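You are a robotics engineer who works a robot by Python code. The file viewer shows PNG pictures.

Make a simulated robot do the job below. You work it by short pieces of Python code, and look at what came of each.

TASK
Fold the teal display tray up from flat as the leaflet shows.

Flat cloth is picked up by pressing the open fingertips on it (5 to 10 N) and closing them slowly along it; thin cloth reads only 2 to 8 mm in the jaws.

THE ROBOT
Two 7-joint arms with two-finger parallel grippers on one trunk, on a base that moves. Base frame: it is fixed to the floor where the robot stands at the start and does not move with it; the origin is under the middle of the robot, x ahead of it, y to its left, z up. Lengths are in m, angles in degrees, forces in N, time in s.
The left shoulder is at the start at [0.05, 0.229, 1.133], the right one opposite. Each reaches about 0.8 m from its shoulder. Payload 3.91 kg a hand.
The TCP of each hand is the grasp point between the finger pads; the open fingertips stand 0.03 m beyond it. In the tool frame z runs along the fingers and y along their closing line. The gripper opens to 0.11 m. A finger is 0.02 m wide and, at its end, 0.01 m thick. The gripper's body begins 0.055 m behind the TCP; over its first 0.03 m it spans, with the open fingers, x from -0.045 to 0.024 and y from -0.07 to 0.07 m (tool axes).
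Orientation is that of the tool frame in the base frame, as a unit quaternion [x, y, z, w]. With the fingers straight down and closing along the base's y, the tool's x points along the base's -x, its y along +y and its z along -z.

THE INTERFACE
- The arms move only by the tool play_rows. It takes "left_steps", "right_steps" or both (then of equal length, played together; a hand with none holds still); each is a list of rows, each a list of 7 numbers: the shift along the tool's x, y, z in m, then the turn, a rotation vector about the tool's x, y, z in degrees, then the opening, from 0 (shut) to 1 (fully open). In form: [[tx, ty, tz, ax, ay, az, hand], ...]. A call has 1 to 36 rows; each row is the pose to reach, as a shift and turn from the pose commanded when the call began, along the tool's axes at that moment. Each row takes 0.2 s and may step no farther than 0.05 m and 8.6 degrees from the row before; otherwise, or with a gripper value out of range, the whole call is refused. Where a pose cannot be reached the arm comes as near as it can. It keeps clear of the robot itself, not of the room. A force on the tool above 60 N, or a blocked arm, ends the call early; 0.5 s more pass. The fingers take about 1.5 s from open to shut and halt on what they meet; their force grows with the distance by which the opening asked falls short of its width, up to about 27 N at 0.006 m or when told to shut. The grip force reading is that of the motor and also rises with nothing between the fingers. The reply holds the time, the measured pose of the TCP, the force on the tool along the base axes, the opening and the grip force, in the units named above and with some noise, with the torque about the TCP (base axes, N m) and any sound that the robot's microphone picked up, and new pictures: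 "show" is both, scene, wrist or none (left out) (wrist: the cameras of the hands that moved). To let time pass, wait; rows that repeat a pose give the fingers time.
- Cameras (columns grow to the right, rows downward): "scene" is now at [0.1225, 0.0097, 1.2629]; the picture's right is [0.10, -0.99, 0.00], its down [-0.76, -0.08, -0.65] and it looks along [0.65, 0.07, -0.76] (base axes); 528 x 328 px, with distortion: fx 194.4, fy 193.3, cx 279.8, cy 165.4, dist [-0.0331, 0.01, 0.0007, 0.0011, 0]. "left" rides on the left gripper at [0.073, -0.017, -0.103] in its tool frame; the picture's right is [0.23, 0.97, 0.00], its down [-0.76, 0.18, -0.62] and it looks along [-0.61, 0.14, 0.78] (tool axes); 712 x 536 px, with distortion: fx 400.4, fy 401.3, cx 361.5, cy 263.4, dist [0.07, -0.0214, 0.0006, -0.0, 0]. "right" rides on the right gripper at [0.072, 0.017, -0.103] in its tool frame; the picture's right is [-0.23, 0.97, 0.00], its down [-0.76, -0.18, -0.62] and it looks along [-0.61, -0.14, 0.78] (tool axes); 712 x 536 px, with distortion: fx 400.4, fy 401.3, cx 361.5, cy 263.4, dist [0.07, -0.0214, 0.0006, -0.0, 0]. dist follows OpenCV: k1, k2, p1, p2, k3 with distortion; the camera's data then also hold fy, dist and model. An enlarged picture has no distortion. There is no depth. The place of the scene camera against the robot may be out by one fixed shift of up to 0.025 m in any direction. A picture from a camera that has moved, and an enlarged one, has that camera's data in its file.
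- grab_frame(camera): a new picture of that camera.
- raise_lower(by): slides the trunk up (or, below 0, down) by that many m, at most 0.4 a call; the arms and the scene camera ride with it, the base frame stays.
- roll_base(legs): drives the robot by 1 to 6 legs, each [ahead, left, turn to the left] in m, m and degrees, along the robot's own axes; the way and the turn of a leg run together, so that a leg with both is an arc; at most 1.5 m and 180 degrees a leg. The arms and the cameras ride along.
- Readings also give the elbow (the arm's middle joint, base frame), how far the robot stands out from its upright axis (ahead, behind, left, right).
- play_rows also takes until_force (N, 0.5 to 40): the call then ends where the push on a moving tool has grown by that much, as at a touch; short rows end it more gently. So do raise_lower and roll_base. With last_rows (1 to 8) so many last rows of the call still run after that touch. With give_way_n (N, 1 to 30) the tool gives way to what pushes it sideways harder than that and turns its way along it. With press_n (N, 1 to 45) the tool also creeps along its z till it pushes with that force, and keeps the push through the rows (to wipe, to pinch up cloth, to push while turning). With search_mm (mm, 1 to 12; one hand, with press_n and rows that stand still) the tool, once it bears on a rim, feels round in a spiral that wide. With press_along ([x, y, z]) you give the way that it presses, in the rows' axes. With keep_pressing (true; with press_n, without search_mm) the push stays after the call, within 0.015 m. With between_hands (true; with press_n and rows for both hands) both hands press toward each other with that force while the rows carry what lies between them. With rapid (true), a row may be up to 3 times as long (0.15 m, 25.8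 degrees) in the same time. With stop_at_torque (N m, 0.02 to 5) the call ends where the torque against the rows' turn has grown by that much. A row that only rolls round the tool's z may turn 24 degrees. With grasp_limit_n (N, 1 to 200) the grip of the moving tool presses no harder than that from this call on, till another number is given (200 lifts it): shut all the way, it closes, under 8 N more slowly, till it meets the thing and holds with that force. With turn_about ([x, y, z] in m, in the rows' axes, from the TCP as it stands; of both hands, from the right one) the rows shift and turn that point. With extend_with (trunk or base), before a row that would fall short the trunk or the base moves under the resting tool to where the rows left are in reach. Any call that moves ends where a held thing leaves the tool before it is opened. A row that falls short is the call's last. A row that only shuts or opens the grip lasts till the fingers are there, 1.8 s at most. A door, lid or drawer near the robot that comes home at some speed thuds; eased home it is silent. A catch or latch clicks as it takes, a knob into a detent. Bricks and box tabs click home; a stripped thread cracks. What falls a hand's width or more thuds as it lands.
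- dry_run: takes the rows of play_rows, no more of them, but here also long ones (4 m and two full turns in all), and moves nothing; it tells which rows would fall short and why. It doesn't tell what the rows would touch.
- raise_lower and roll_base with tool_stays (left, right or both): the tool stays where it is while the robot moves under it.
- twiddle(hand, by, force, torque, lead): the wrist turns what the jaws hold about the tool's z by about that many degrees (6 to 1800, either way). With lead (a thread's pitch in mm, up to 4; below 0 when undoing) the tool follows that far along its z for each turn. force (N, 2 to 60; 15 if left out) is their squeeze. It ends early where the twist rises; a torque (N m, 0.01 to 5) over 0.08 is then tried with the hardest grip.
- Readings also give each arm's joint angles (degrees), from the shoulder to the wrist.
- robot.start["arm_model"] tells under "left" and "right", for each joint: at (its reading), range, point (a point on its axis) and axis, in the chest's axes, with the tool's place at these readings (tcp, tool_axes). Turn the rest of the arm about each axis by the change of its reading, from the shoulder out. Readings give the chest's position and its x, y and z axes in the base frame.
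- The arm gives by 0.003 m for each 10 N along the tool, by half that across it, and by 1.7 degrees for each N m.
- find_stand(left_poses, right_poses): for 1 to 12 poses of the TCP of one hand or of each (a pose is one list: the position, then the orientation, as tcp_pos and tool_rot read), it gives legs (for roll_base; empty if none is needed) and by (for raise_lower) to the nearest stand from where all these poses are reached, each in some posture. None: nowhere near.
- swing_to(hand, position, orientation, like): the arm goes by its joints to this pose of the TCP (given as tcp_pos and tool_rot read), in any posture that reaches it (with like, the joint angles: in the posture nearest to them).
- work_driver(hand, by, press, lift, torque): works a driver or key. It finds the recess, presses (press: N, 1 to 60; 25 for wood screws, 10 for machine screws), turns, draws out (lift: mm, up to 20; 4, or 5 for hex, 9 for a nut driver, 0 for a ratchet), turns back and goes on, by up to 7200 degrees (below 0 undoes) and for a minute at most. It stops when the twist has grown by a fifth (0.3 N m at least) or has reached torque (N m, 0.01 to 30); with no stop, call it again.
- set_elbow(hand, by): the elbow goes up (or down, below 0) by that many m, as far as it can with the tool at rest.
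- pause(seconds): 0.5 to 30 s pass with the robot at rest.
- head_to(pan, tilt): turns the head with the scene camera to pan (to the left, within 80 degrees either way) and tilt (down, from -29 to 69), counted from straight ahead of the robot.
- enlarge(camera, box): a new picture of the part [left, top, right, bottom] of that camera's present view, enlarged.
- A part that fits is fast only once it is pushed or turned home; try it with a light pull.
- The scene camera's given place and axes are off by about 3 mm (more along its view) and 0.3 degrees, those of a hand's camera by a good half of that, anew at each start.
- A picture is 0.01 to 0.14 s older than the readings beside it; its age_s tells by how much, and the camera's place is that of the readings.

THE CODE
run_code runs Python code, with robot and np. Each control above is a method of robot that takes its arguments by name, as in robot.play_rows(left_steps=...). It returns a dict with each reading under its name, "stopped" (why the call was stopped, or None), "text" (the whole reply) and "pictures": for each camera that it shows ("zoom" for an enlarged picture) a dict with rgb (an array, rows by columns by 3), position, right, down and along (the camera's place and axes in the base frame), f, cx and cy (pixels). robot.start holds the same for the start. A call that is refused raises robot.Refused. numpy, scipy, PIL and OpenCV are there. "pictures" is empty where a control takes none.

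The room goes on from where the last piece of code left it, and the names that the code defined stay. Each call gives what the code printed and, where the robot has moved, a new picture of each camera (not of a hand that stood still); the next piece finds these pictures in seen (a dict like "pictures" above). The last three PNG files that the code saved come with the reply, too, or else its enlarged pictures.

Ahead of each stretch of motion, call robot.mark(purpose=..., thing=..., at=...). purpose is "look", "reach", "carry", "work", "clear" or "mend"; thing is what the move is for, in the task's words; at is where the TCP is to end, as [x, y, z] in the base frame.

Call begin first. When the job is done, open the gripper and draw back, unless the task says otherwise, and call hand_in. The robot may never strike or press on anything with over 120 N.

Request:
begin()

```text
The code runs in /workdir/runs/start0.
time_s: 0.0
left_tcp_pos: [0.3994, 0.2129, 1.0879]
left_tool_rot: [-0.001, 1.0, 0.0, 0.0]
left_contact_force: [0.3, 0.6, -0.1]
left_wrist_torque: [-0.01, 0.01, -0.01]
left_opening: 0.1099
left_grasp_force: 0.1
left_joint angles: [102.4, 51.0, -77.4, 110.9, -74.1, 107.7, -116.6]
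left_elbow: [0.252, 0.4598, 1.1843]
right_tcp_pos: [0.3335, -0.1116, 1.0847]
right_tool_rot: [0.0, 1.0, 0.0, 0.0]
right_contact_force: [-0.5, 1.1, 0.9]
right_wrist_torque: [0.03, -0.01, -0.02]
right_opening: 0.1098
right_grasp_force: 0.0
right_joint angles: [90.0, 32.5, -60.5, 120.2, -74.2, 115.2, -88.8]
right_elbow: [0.3205, -0.3807, 1.1424]
trunk travel left (down, up): [-0.353, 0.15]
robot x, y, heading: [0.0009, 0.0005, -0.3]
stands out: [0.445, 0.295, 0.523, 0.45]
chest position: [-0.0003, -0.0008, 1.1326]
chest axes: [[1.0, 0.0, 0.0], [0.0, 1.0, 0.0], [0.0, 0.0, 1.0]]
head pan, tilt: [5.9, 49.4]
at 0 s; pictures: scene, right, left
```

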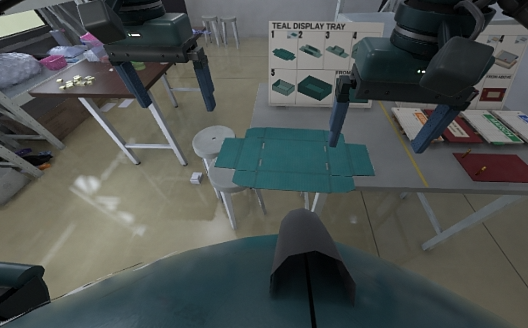

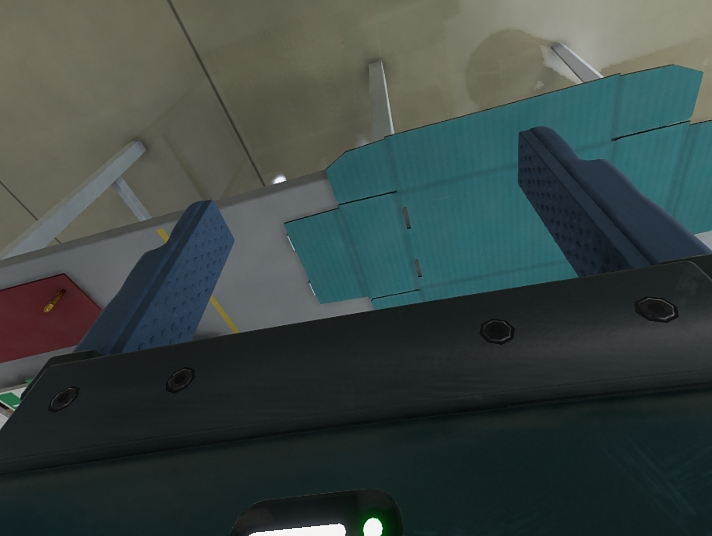

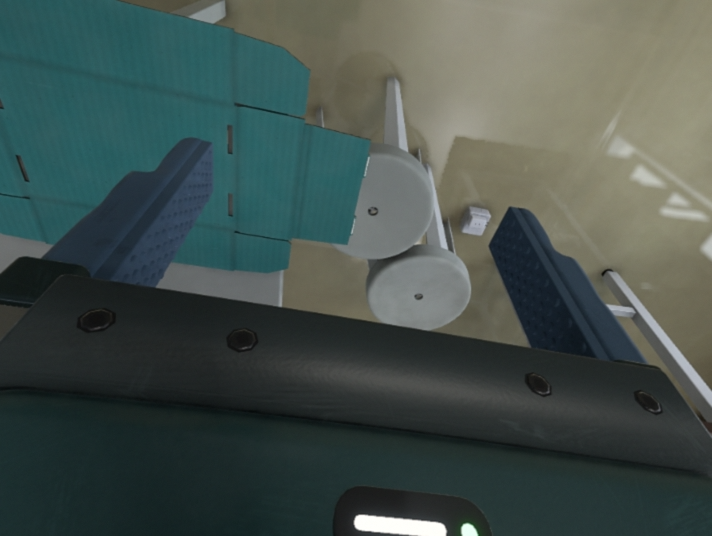

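```python
from PIL import Image
import cv2
def sv(p,name): Image.fromarray(p['rgb'] if isinstance(p,dict) else p).save(name)
r=robot.enlarge(camera='scene',box=[262,15,392,112]); sv(r['pictures']['zoom'],'leaf.png'); print(r['text'])
r=robot.enlarge(camera='scene',box=[205,105,385,215]); sv(r['pictures']['zoom'],'blank.png')
print({k:v for k,v in r['pictures']['zoom'].items() if k!='rgb'})
print(robot.start.keys())
print(robot.start['arm_model'])
```

```text
3.25 times; it has an f, cx and cy of its own
{'position': array([0.1225, 0.0097, 1.2629]), 'right': array([ 0.1036, -0.9946,  0.    ]), 'down': array([-0.7555, -0.0787, -0.6504]), 'along': array([ 0.6469,  0.0674, -0.7596]), 'f': 564.6, 'cx': 219.3, 'cy': 180.4, 'age_s': 0.046}
dict_keys(['stopped', 'text', 'time_s', 'left_tcp_pos', 'left_tool_rot', 'left_contact_force', 'left_wrist_torque', 'left_opening', 'left_grasp_force', 'left_joint angles', 'left_elbow', 'right_tcp_pos', 'right_tool_rot', 'right_contact_force', 'right_wrist_torque', 'right_opening', 'right_grasp_force', 'right_joint angles', 'right_elbow', 'trunk travel left (down, up)', 'robot x, y, heading', 'stands out', 'chest position', 'chest axes', 'head pan, tilt', 'pictures', 'arm_model'])
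{'left': {'at': [102.38, 50.99, -77.36, 110.92, -74.14, 107.65, -116.65], 'range': [[-66.0, 170.0], [-23.0, 147.0], [-147.0, 147.0], [2.0, 144.0], [-164.0, 164.0], [-115.0, 115.0], [-172.0, 172.0]], 'point': [[0.05, 0.1646, 0.0], [0.05, 0.229, 0.0], [0.1072, 0.3013, 0.0126], [0.2545, 0.4576, 0.0494], [0.312, 0.386, 0.0837], [0.3994, 0.2124, 0.1456], [0.3994, 0.2124, 0.0906]], 'axis': [[0.0, -1.0, 0.0], [-0.2144, 0.0, 0.9767], [-0.6148, -0.777, -0.1349], [0.3753, -0.1378, -0.9166], [-0.4284, 0.8511, -0.3034], [0.8932, 0.4496, 0.0], [-0.0001, 0.0001, 1.0]], 'slides': [False, False, False, False, False, False, False], 'tcp': [0.3994, 0.2124, -0.0444], 'tool_axes': [[-1.0, -0.0012, -0.0001], [-0.0012, 1.0, -0.0001], [0.0001, -0.0001, -1.0]]}, 'right': {'at': [89.97, 32.52, -60.54, 120.17, -74.18, 115.16, -88.76], 'range': [[-66.0, 170.0], [-23.0, 147.0], [-147.0, 147.0], [2.0, 144.0], [-164.0, 164.0], [-115.0, 115.0], [-172.0, 172.0]], 'point': [[0.05, -0.1646, 0.0], [0.05, -0.229, 0.0], [0.1284, -0.279, 0.0], [0.3208, -0.381, 0.0097], [0.3382, -0.296, 0.0554], [0.3344, -0.1114, 0.1422], [0.3344, -0.1114, 0.0872]], 'axis': [[0.0, -1.0, 0.0], [-0.0006, 0.0, -1.0], [0.8432, -0.5376, -0.0005], [-0.2639, -0.4147, 0.8709], [-0.0188, 0.9049, 0.4252], [-0.9998, -0.0209, 0.0002], [-0.0002, -0.0001, -1.0]], 'slides': [False, False, False, False, False, False, False], 'tcp': [0.3344, -0.1114, -0.0478], 'tool_axes': [[-1.0, 0.0008, 0.0002], [0.0008, 1.0, -0.0001], [-0.0002, -0.0001, -1.0]]}}
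at 0 s; pictures: leaf.png, blank.png
```

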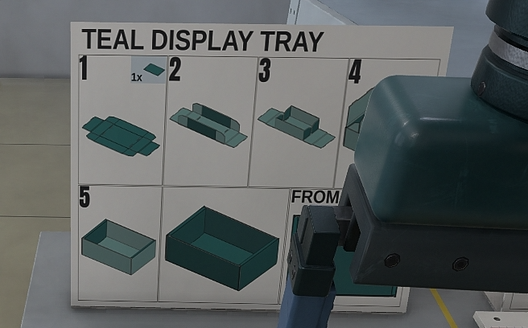

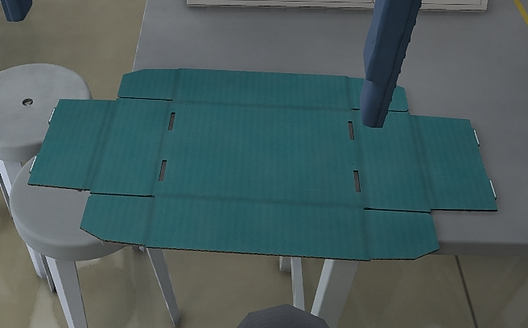

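```python
def big(cam,box,name,s=2):
    r=robot.enlarge(camera=cam,box=box); p=r['pictures']['zoom']
    im=Image.fromarray(p['rgb']); im=im.resize((im.width*s,im.height*s),Image.LANCZOS); im.save(name); return p
big('scene',[266,28,324,70],'a.png')
big('scene',[310,28,368,70],'b.png')
big('scene',[266,66,356,112],'c.png')
```

```text
at 0 s; pictures: a.png, b.png, c.png
```

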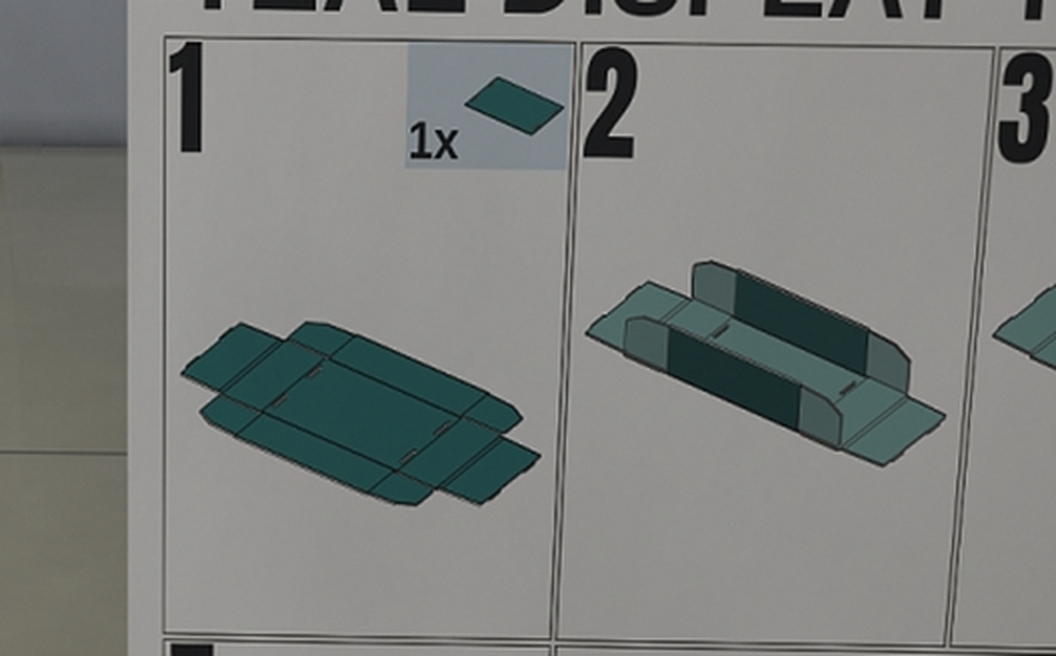

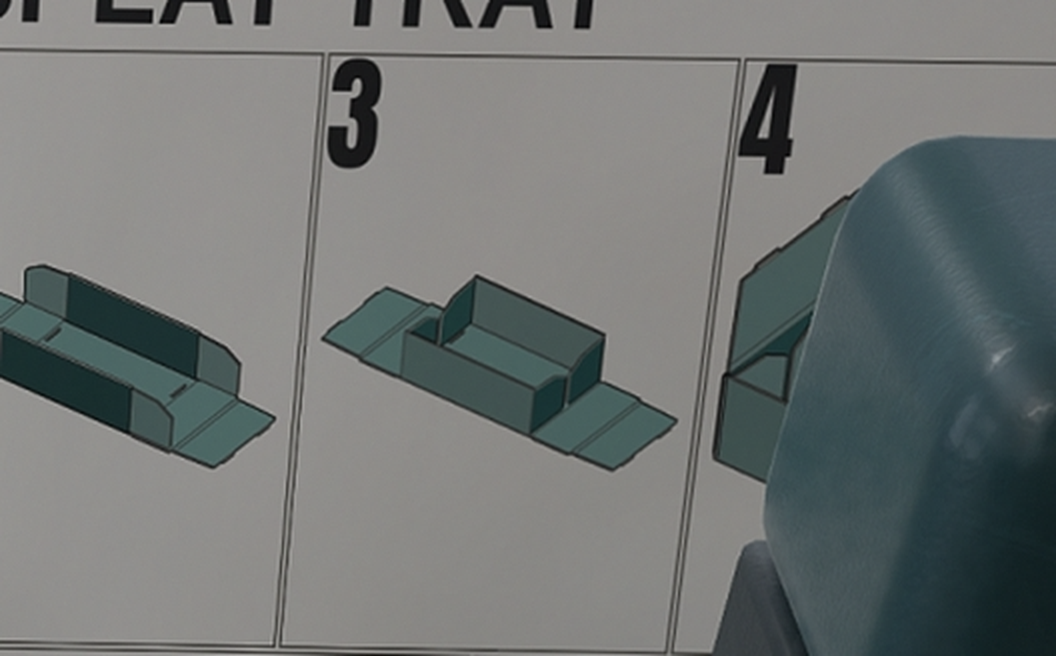

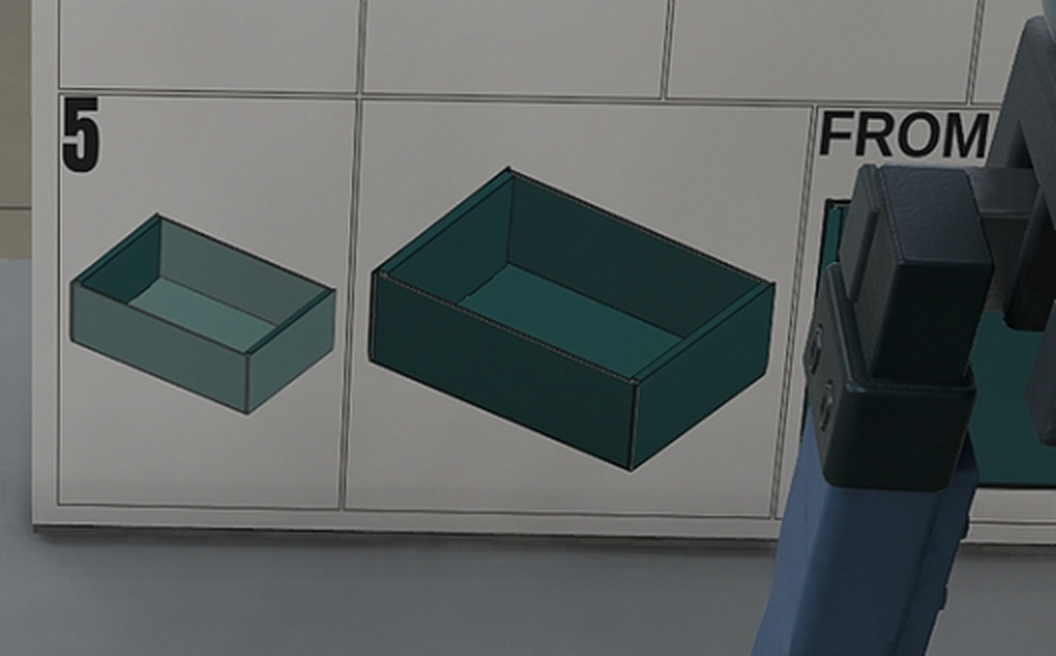

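```python
Z={}
def big(cam,box,name,s=2):
    r=robot.enlarge(camera=cam,box=box); p=r['pictures']['zoom']
    im=Image.fromarray(p['rgb']); im=im.resize((im.width*s,im.height*s),Image.LANCZOS); im.save(name+'.png'); p=dict(p); p['s']=s; Z[name]=p
    print(name,p['rgb'].shape,{k:v for k,v in p.items() if k!='rgb'}); return p
big('scene',[210,115,310,200],'sL')
big('scene',[285,115,385,200],'sR')
big('left',[0,0,400,300],'lw')
print({k:v for k,v in robot.start['pictures']['scene'].items() if k!='rgb'})
```

```text
sL (328, 528, 3) {'position': array([0.1225, 0.0097, 1.2629]), 'right': array([ 0.1036, -0.9946,  0.    ]), 'down': array([-0.7555, -0.0787, -0.6504]), 'along': array([ 0.6469,  0.0674, -0.7596]), 'f': 741.1, 'cx': 340.4, 'cy': 194.8, 'age_s': 0.046, 's': 2}
sR (328, 528, 3) {'position': array([0.1225, 0.0097, 1.2629]), 'right': array([ 0.1036, -0.9946,  0.    ]), 'down': array([-0.7555, -0.0787, -0.6504]), 'along': array([ 0.6469,  0.0674, -0.7596]), 'f': 739.6, 'cx': 52.1, 'cy': 194.8, 'age_s': 0.046, 's': 2}
lw (539, 712, 3) {'position': array([0.3268, 0.195 , 1.1912]), 'right': array([-2.255e-01,  9.743e-01,  2.000e-04]), 'down': array([0.7618, 0.1763, 0.6232]), 'along': array([ 0.6072,  0.1406, -0.782 ]), 'f': 736.1, 'cx': 639.7, 'cy': 471.6, 'age_s': 0.047, 's': 2}
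{'position': array([0.1225, 0.0097, 1.2629]), 'right': array([ 0.1036, -0.9946,  0.    ]), 'down': array([-0.7555, -0.0787, -0.6504]), 'along': array([ 0.6469,  0.0674, -0.7596]), 'f': 194.4, 'cx': 279.8, 'cy': 165.4, 'fy': 193.3, 'dist': array([-0.0331,  0.01  ,  0.0007,  0.0011,  0.    ]), 'model': 'radial', 'age_s': 0.046}
at 0 s; pictures: sL.png, sR.png, lw.png
```

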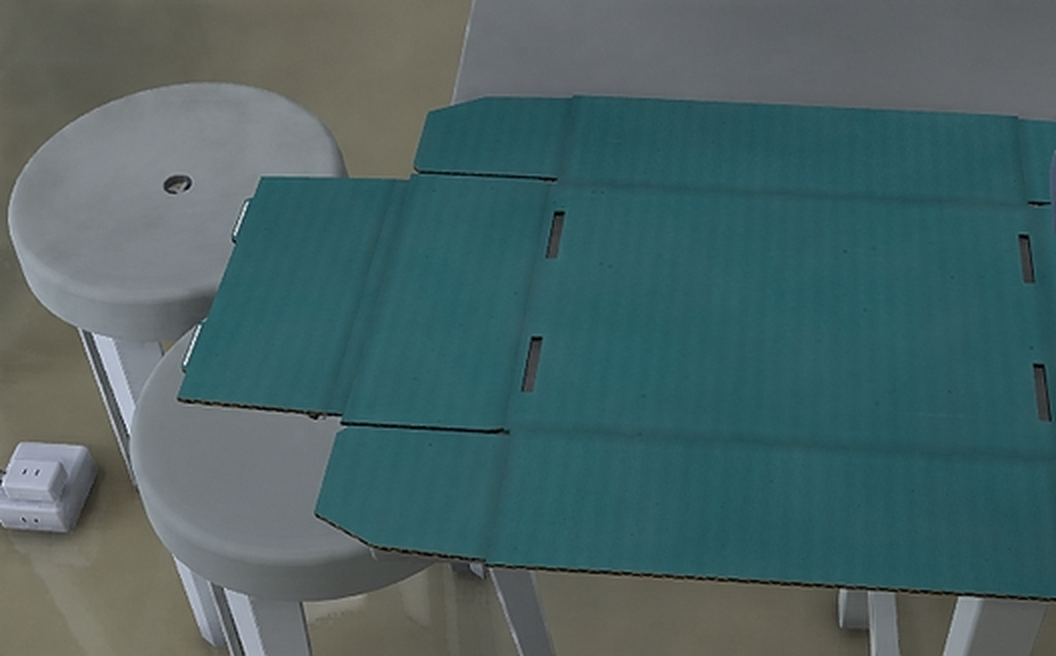

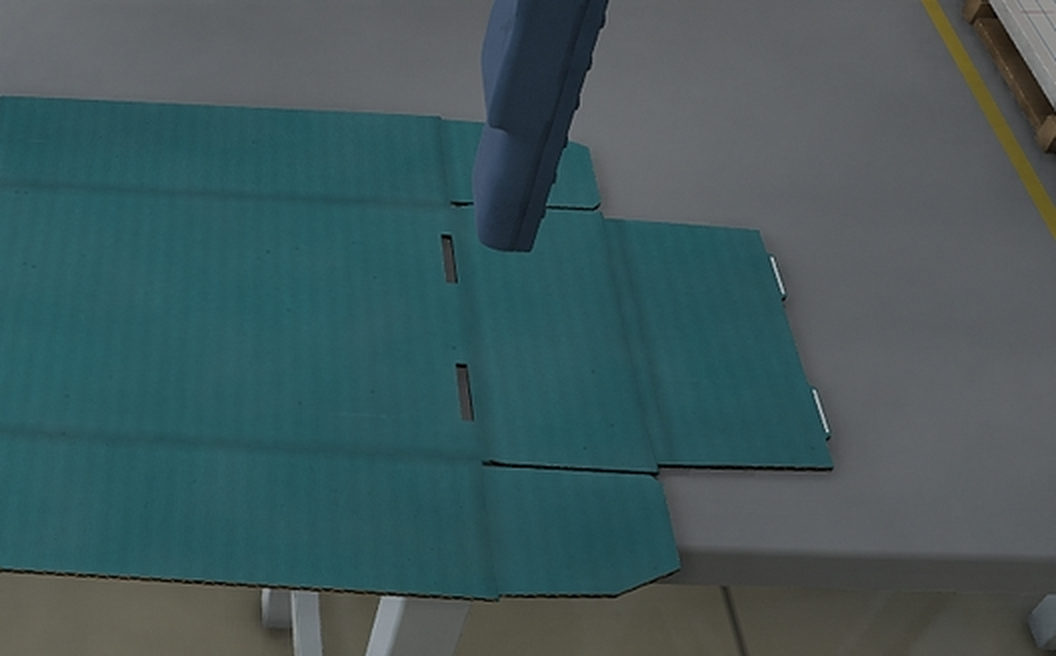

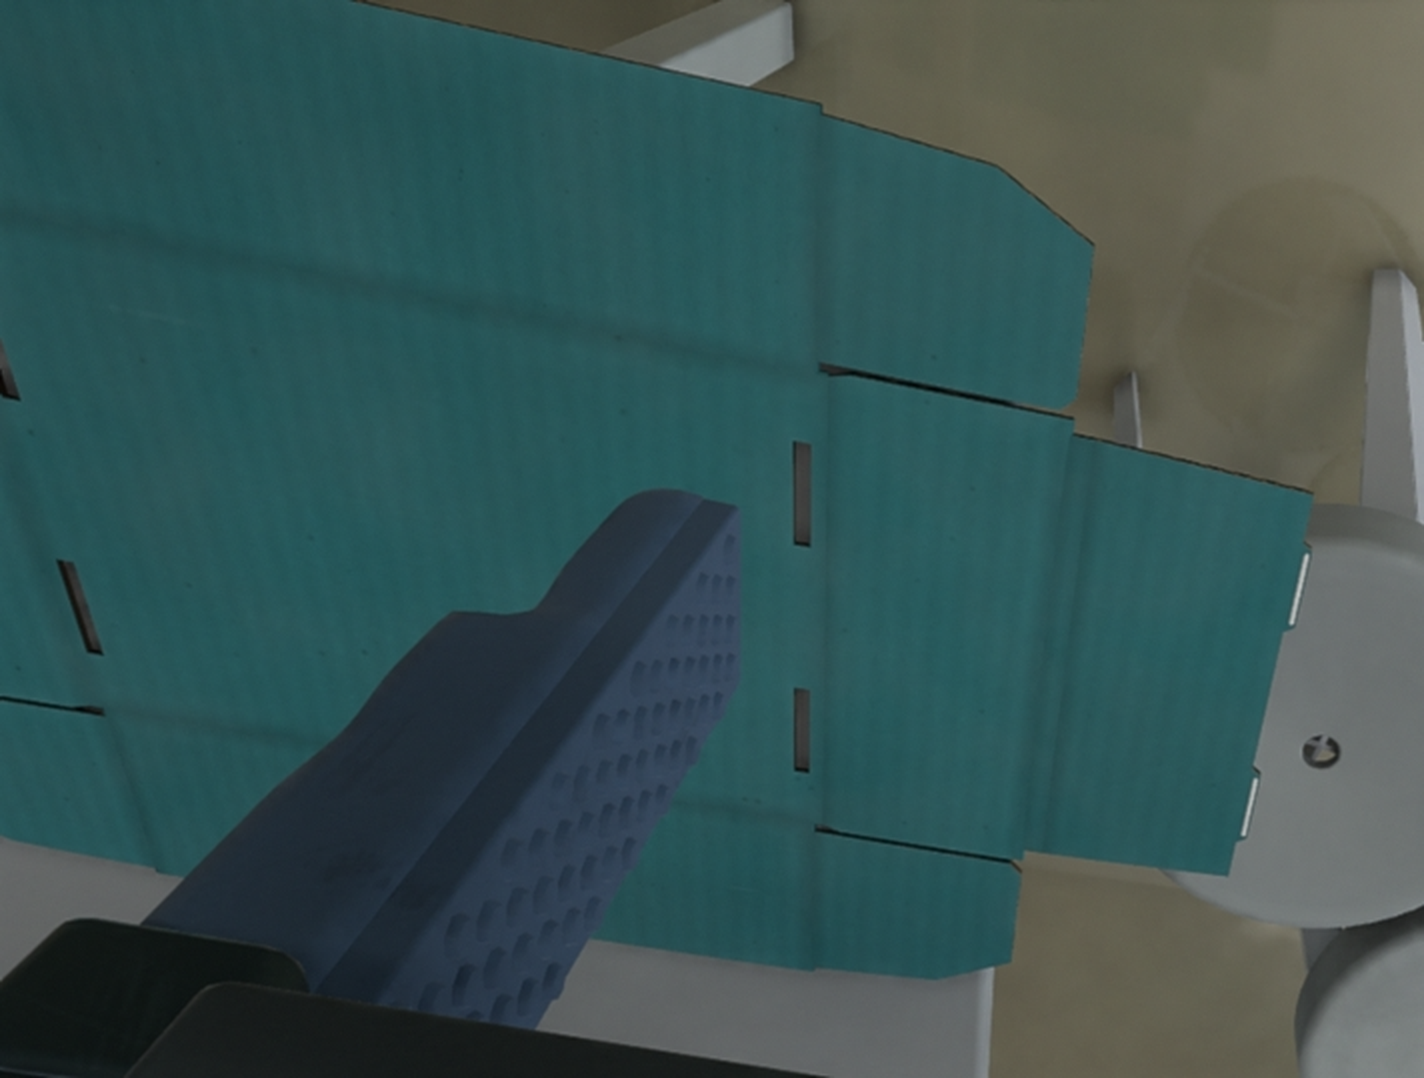

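```python
big('right',[260,110,540,320],'rw')
big('right',[480,50,712,250],'rw2')
```

```text
rw (539, 712, 3) {'position': array([ 0.2613, -0.0946,  1.1878]), 'right': array([0.2278, 0.9737, 0.0018]), 'down': array([ 0.7611, -0.1792,  0.6235]), 'along': array([ 0.6074, -0.1406, -0.7819]), 'f': 1028.9, 'cx': 259.4, 'cy': 391.7, 'age_s': 0.048, 's': 2}
rw2 (539, 712, 3) {'position': array([ 0.2613, -0.0946,  1.1878]), 'right': array([0.2278, 0.9737, 0.0018]), 'down': array([ 0.7611, -0.1792,  0.6235]), 'along': array([ 0.6074, -0.1406, -0.7819]), 'f': 1103.5, 'cx': -261.0, 'cy': 574.6, 'age_s': 0.048, 's': 2}
at 0 s; pictures: rw.png, rw2.png
```

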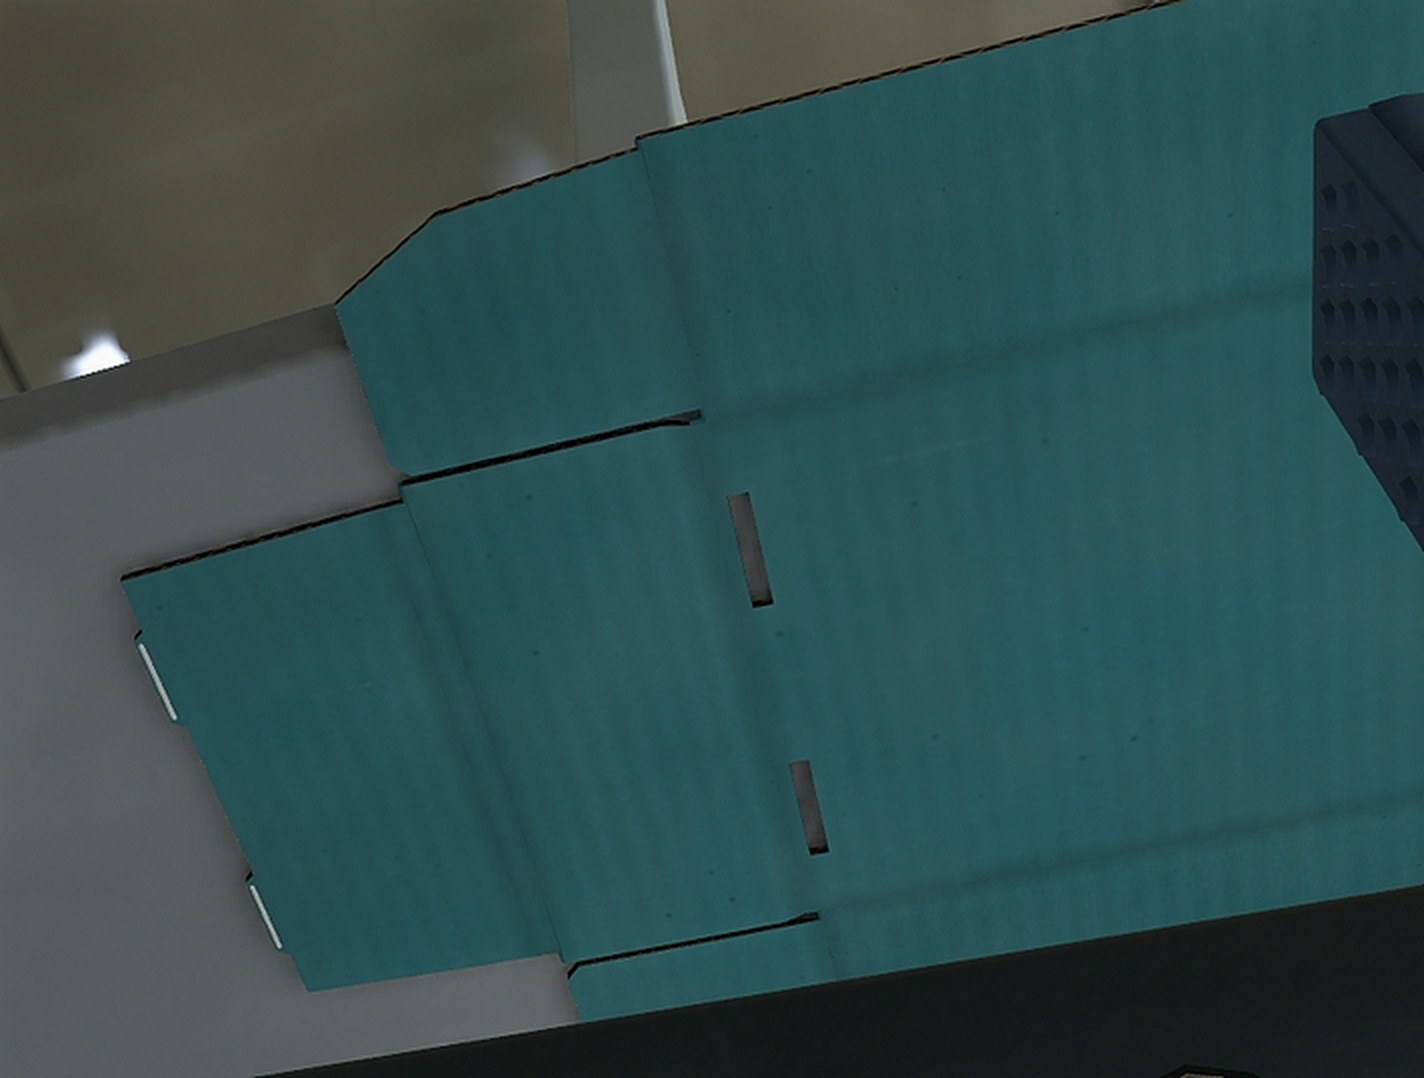

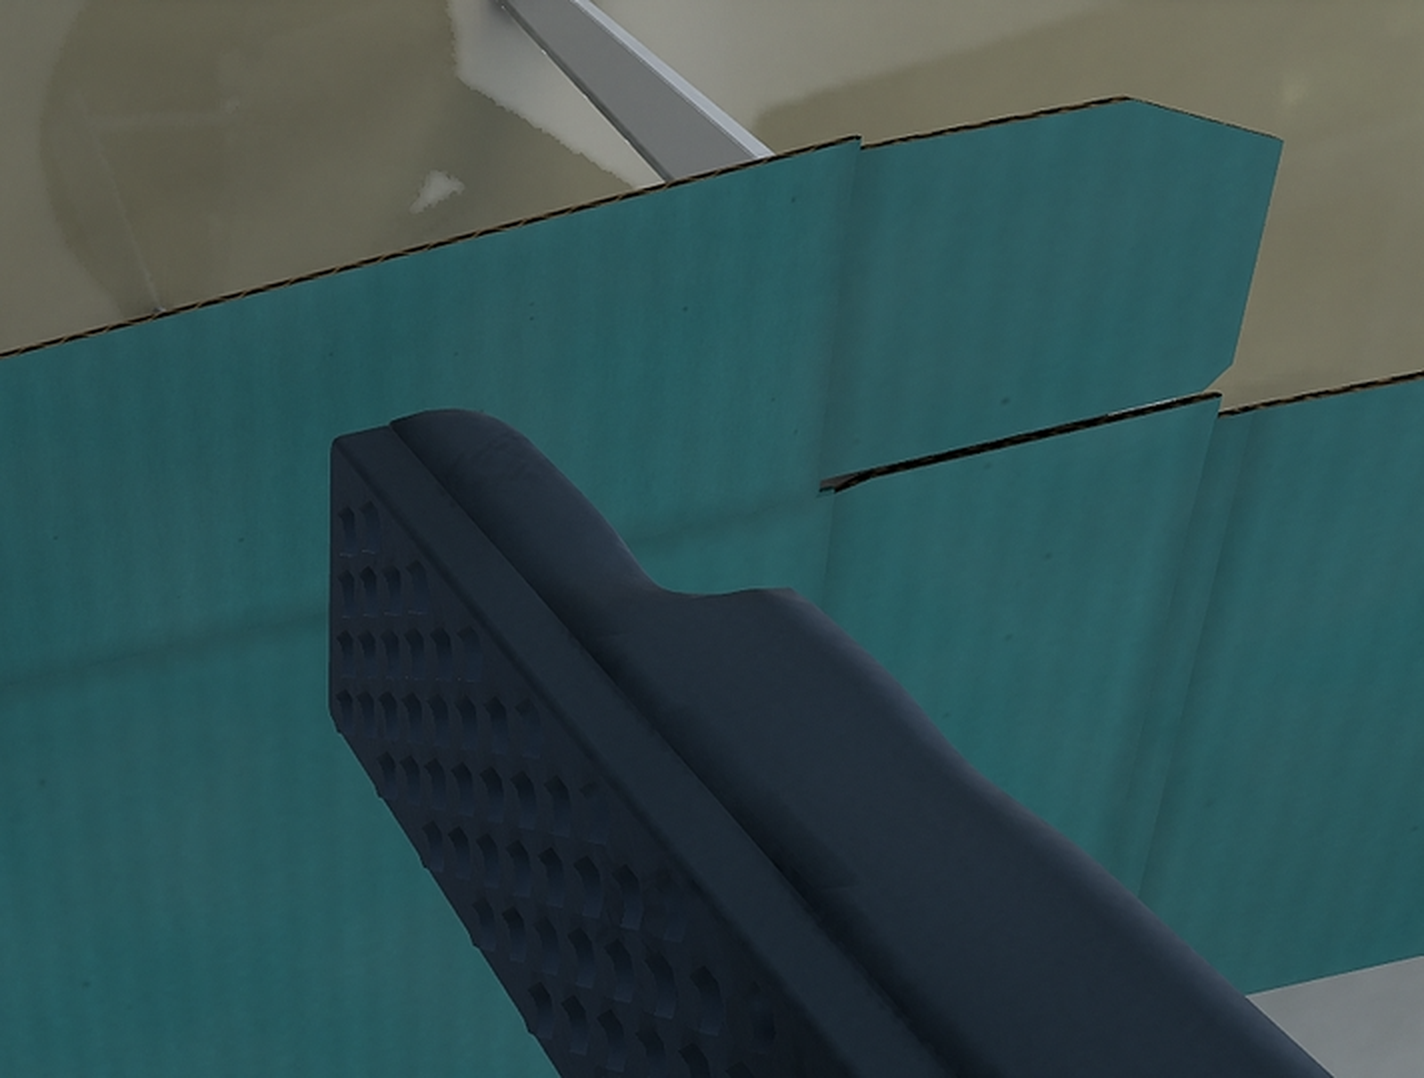

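```python
def ray(p,u,v):
    if isinstance(p,str): p=Z[p]
    s=p.get('s',1)
    u=(u+0.5)/s-0.5; v=(v+0.5)/s-0.5
    if 'dist' in p and p['dist'] is not None:
        K=np.array([[p['f'],0,p['cx']],[0,p.get('fy',p['f']),p['cy']],[0,0,1]])
        x,y=cv2.undistortPoints(np.array([[[u,v]]],float),K,np.array(p['dist']))[0,0]
    else: x=(u-p['cx'])/p['f']; y=(v-p['cy'])/p['f']
    d=np.array(p['along'])+x*np.array(p['right'])+y*np.array(p['down'])
    return np.array(p['position'])+p.get('off',0),d/np.linalg.norm(d)
def tri(*obs):
    A=np.zeros((3,3));b=np.zeros(3);R=[ray(*o) for o in obs]
    for o,d in R:
        M=np.eye(3)-np.outer(d,d);A+=M;b+=M@o
    X=np.linalg.solve(A,b)
    return X,[round(float(np.linalg.norm(np.cross(X-o,d))),4) for o,d in R]
def onz(p,u,v,z):
    o,d=ray(p,u,v); return o+d*(z-o[2])/d[2]
np.set_printoptions(precision=4,suppress=True)
P=[(('lw',822,105),('rw2',860,139),('sL',486,562)),
(('lw',998,167),('rw2',1127,100),('sL',372,545)),
(('lw',1094,246),('rw2',1283,142),('sL',316,512)),
(('lw',81,607),('rw',809,807),('sR',449,258)),
(('lw',1073,420),('rw2',1221,397),('sL',343,422)),
(('lw',103,712),('rw',818,916),('sR',451,204)),
]
for p in P:
    X,e=tri(*p[:2]); o,d=ray(*p[2]); 
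    print(X,e, 'scene miss',(X-o)-d*((X-o)@d), tri(*p)[0])
```

```text
[0.4087 0.1052 0.8009] [0.0016, 0.0016] scene miss [-0.0102 -0.0074 -0.0084] [0.409  0.1067 0.8118]
[0.4123 0.1466 0.801 ] [0.0017, 0.0017] scene miss [-0.0092 -0.0091 -0.009 ] [0.4122 0.1479 0.8121]
[0.4241 0.1716 0.8032] [0.0016, 0.0016] scene miss [-0.0085 -0.0078 -0.0088] [0.4237 0.1722 0.8137]
[ 0.5865 -0.0975  0.8003] [0.0008, 0.0008] scene miss [-0.0116 -0.0061 -0.0108] [ 0.5835 -0.0928  0.8121]
[0.4675 0.1725 0.803 ] [0.0016, 0.0016] scene miss [-0.0084 -0.0076 -0.0095] [0.4663 0.173  0.8136]
[ 0.6225 -0.1003  0.8002] [0.0007, 0.0007] scene miss [-0.0108 -0.0063 -0.0108] [ 0.6189 -0.0956  0.8115]
at 0 s; pictures: none, as the robot has not moved
```

```python
zt=0.801
pts={'nearwall_L':[('lw',822,105),('rw2',860,139),('sL',486,562)],
'nearwall_R':[('rw',637,140),('sR',498,598)],
'earNL1':[('lw',998,167),('rw2',1127,100),('sL',372,545)],
'earNL2':[('lw',1094,246),('rw2',1283,142),('sL',316,512)],
'earNR1':[('rw',436,215),('sR',617,594)],
'earNR2':[('rw',336,305),('sR',680,569)],
'baseNL':[('lw',821,369),('rw2',821,484),('sL',508,432)],
'baseNR':[('rw',701,414),('sR',484,462)],
'baseFL':[('lw',816,829),('sL',557,180)],
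'baseFR':[('lw',103,712),('rw',818,916),('sR',451,204)],
'farwall_L':[('lw',815,969),('sL',574,96)],
'farwall_R':[('lw',157,873),('sR',441,117)],
'earFL1':[('lw',940,979),('sL',487,98)],
'earFL2':[('lw',1011,962),('sL',429,112)],
'endL_N':[('lw',1073,420),('rw2',1221,397),('sL',343,422)],
'endL_F':[('lw',1023,860),('sL',412,175)],
'innL_N':[('lw',1313,493),('sL',178,399)],
'innL_F':[('lw',1229,875),('sL',260,178)],
'endR_N':[('rw',401,486),('sR',657,471)],
'endR_F':[('rw',564,963),('sR',602,211)],
'innR_N':[('rw',122,580),('sR',832,466)],
'innR_F':[('rw',309,992),('sR',759,231)],
'slotLN':[('lw',802,493),('sL',532,364)],
'slotLF':[('lw',801,730),('sL',555,234)],
'slotRN':[('rw',750,549),('sR',464,392)],
'slotRF':[('lw',81,607),('rw',809,807),('sR',449,258)],
'tabRN':[('rw',155,681),('sR',822,412)],
'tabRF':[('rw',264,915),('sR',779,276)],
}
A=np.zeros((3,3));b=np.zeros(3);W={}
for k,obs in pts.items():
    Xs=[onz(*o,zt) for o in obs if o[0][0]!='s']; X=np.mean(Xs,0); W[k]=X
    o,d=ray(*obs[-1]); M=np.eye(3)-np.outer(d,d); A+=M; b+=M@(X-o)
off=np.linalg.solve(A,b); print('off',off)
for n in ('sL','sR'): Z[n]['off']=off
for k,obs in pts.items(): print(k,[onz(*o,zt)[:2] for o in obs])
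print('table front',onz('sR',700,551,zt-.003),onz('sR',1050,556,zt-.003),onz('rw',10,447,zt-.003),onz('rw',340,345,zt-.003))
print('table left',onz('sL',475,2,zt-.003),onz('sL',454,100,zt-.003),onz('lw',990,975,zt-.003),onz('lw',988,1070,zt-.003), onz('sL',372,552,zt-.003))
```

```text
off [-0.0059 -0.0074 -0.0153]
nearwall_L [array([0.4103, 0.1048]), array([0.4069, 0.1053]), array([0.4084, 0.1035])]
nearwall_R [array([ 0.4127, -0.106 ]), array([ 0.4148, -0.1069])]
earNL1 [array([0.4141, 0.1462]), array([0.4105, 0.1467]), array([0.4114, 0.1462])]
earNL2 [array([0.4263, 0.1711]), array([0.4233, 0.1732]), array([0.4237, 0.1704])]
earNR1 [array([ 0.4185, -0.1475]), array([ 0.4209, -0.1491])]
earNR2 [array([ 0.4323, -0.172 ]), array([ 0.434, -0.173])]
baseNL [array([0.4715, 0.1067]), array([0.4675, 0.1073]), array([0.4687, 0.1065])]
baseNR [array([ 0.4737, -0.1043]), array([ 0.476 , -0.1058])]
baseFL [array([0.6175, 0.1104]), array([0.6153, 0.1107])]
baseFR [array([ 0.6227, -0.1002]), array([ 0.6208, -0.1002]), array([ 0.6214, -0.1002])]
farwall_L [array([0.6766, 0.112 ]), array([0.6756, 0.1121])]
farwall_R [array([ 0.6836, -0.0986]), array([ 0.6822, -0.0984])]
earFL1 [array([0.6714, 0.1542]), array([0.6698, 0.1531])]
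earFL2 [array([0.6583, 0.1773]), array([0.6566, 0.1784])]
endL_N [array([0.4698, 0.172 ]), array([0.4668, 0.1739]), array([0.467 , 0.1713])]
endL_F [array([0.6147, 0.1762]), array([0.6118, 0.1765])]
innL_N [array([0.4748, 0.2385]), array([0.4717, 0.239 ])]
innL_F [array([0.6056, 0.2425]), array([0.6027, 0.2444])]
endR_N [array([ 0.476 , -0.1703]), array([ 0.4784, -0.1708])]
endR_F [array([ 0.622 , -0.1664]), array([ 0.6237, -0.1666])]
innR_N [array([ 0.4849, -0.237 ]), array([ 0.4878, -0.2374])]
innR_F [array([ 0.6169, -0.2335]), array([ 0.6178, -0.2335])]
slotLN [array([0.5062, 0.1029]), array([0.5044, 0.1031])]
slotLF [array([0.5817, 0.1047]), array([0.5803, 0.106 ])]
slotRN [array([ 0.509 , -0.0996]), array([ 0.5107, -0.1001])]
slotRF [array([ 0.587 , -0.0975]), array([ 0.5849, -0.0974]), array([ 0.5867, -0.0977])]
tabRN [array([ 0.5129, -0.2392]), array([ 0.5148, -0.2393])]
tabRF [array([ 0.5883, -0.2367]), array([ 0.5902, -0.2369])]
table front [ 0.4449 -0.1826  0.798 ] [ 0.4559 -0.3093  0.798 ] [ 0.4492 -0.2499  0.798 ] [ 0.4424 -0.1744  0.798 ]
table left [0.75  0.175 0.798] [0.6704 0.1696 0.798 ] [0.6683 0.1707 0.798 ] [0.7139 0.1748 0.798 ] [0.4104 0.1464 0.798 ]
at 0 s; pictures: none, as the robot has not moved
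```

```python
SOFF=off.copy()
def proj(p,X):
    if isinstance(p,str): p=Z[p]
    X=np.asarray(X,float); D=X-(np.array(p['position'])+p.get('off',0))
    z=D@np.array(p['along']); x=(D@np.array(p['right']))/z; y=(D@np.array(p['down']))/z
    fy=p['f']
    if 'dist' in p and p['dist'] is not None:
        k1,k2,p1,p2,k3=p['dist']; r2=x*x+y*y; rad=1+k1*r2+k2*r2*r2
        x,y=x*rad+2*p1*x*y+p2*(r2+2*x*x),y*rad+p1*(r2+2*y*y)+2*p2*x*y; fy=p['fy']
    s=p.get('s',1)
    return np.stack([(x*p['f']+p['cx']+.5)*s-.5,(y*fy+p['cy']+.5)*s-.5],-1)
def big(cam,box,name,s=2,save=True):
    r=robot.enlarge(camera=cam,box=[int(v) for v in box]); p=dict(r['pictures']['zoom'])
    im=Image.fromarray(p['rgb']); im=im.resize((im.width*s,im.height*s),Image.LANCZOS)
    if save: im.save(name+'.png')
    p['s']=s; p['big']=np.array(im); Z[name]=p
    if cam=='scene': p['off']=SOFF
    return p
def ortho(p,z,x0,x1,y0,y1,name,res=0.0007):
    xs=np.arange(x1,x0,-res); ys=np.arange(y1,y0,-res)
    G=np.stack(list(np.meshgrid(xs,ys,indexing='ij'))+[np.full((len(xs),len(ys)),z)],-1)
    uv=proj(p,G).astype(np.float32)
    im=cv2.remap(p.get('big',p['rgb']),uv[...,0],uv[...,1],cv2.INTER_LINEAR)
    im=np.clip(im*1.5,0,255).astype(np.uint8)
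    for x in np.arange(np.ceil(x0*20)/20,x1,0.05):
        r=int((x1-x)/res); cv2.line(im,(0,r),(12,r),(255,255,0),1); cv2.putText(im,'%.2f'%x,(14,r+4),0,0.4,(255,255,0))
    for y in np.arange(np.ceil(y0*20)/20,y1,0.05):
        c=int((y1-y)/res); cv2.line(im,(c,0),(c,12),(255,255,0),1); cv2.putText(im,'%.2f'%y,(c-15,24),0,0.4,(255,255,0))
        for x in np.arange(np.ceil(x0*20)/20,x1,0.05): cv2.circle(im,(c,int((x1-x)/res)),1,(255,255,0),-1)
    Image.fromarray(im).save(name+'.png')
p=big('scene',[190,75,460,235],'sAll')
ortho(p,0.798,0.33,1.0,-0.55,0.35,'ortho')
big('scene',[225,170,275,200],'corner')
```

```text
at 0 s; pictures: sAll.png, ortho.png, corner.png
```

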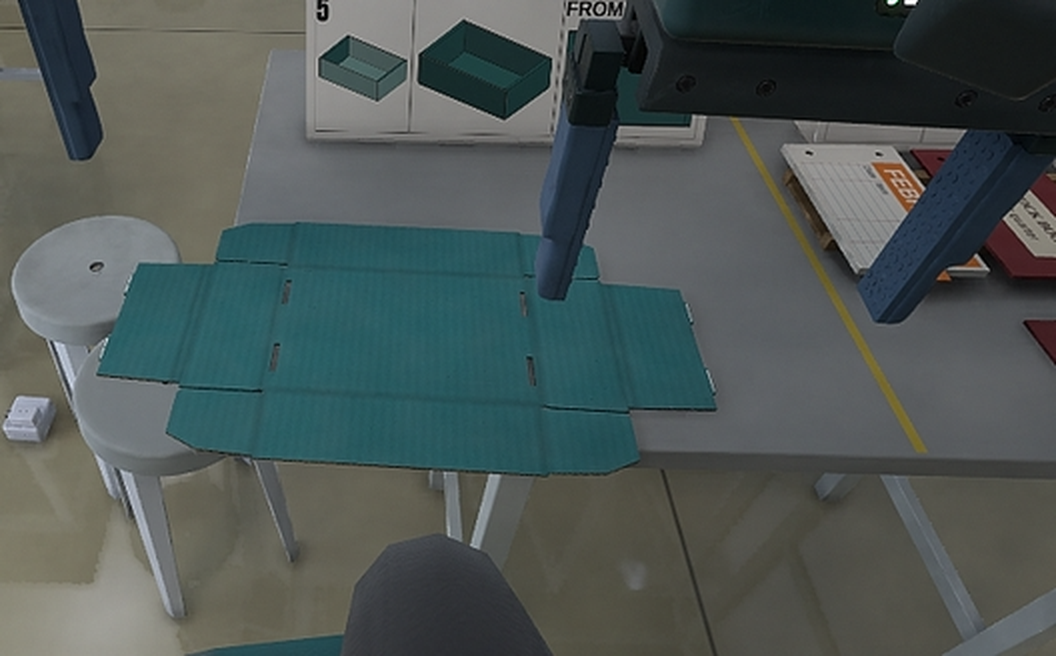

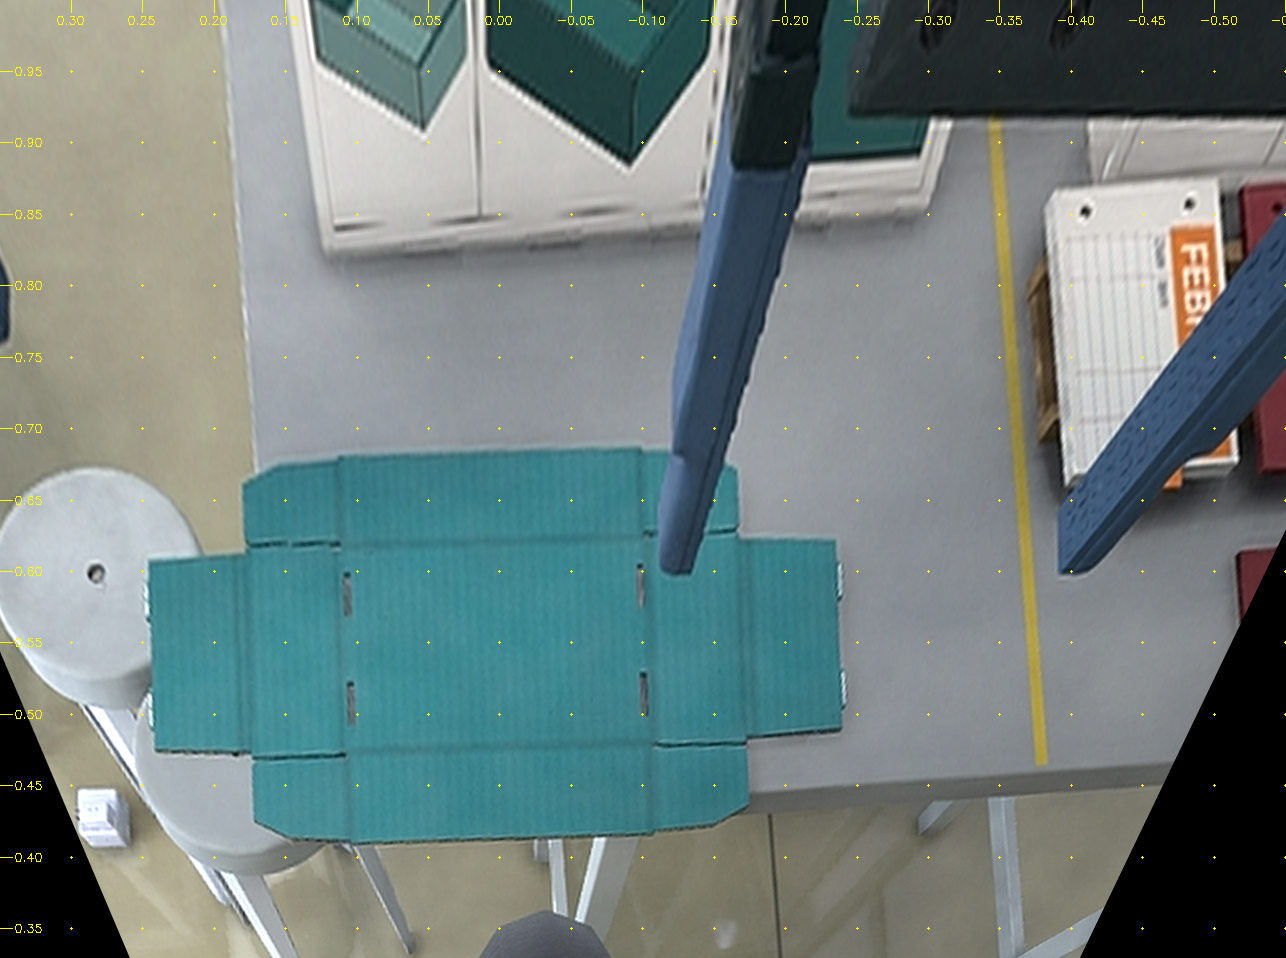

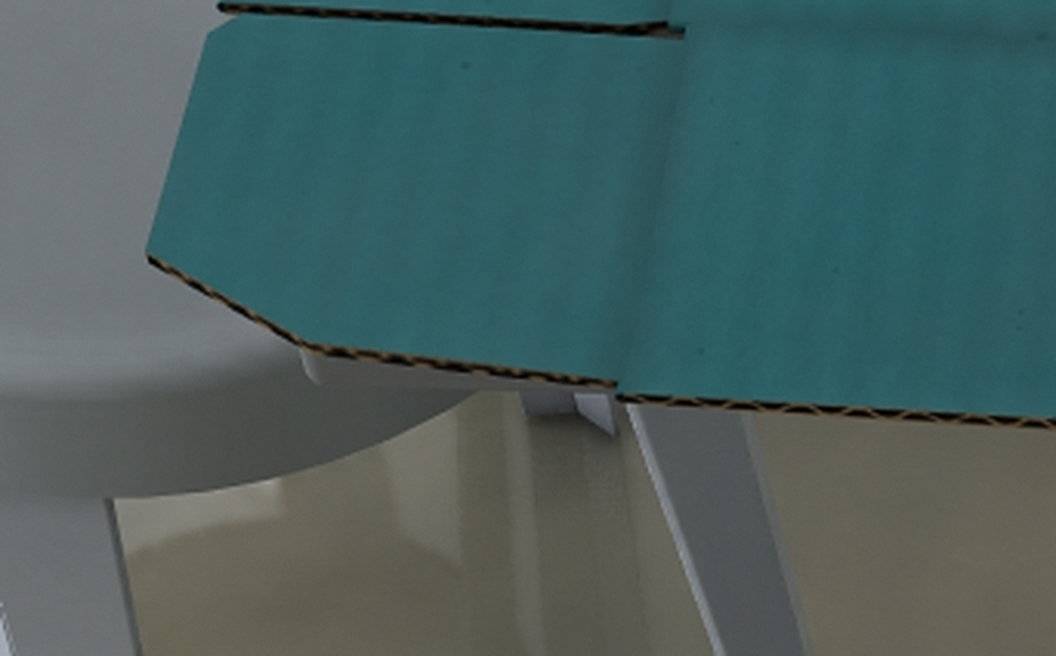

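```python
big('scene',[60,0,240,120],'hL')
big('scene',[310,0,528,165],'hR')
big('scene',[0,150,528,328],'low')
```

```text
at 0 s; pictures: hL.png, hR.png, low.png
```

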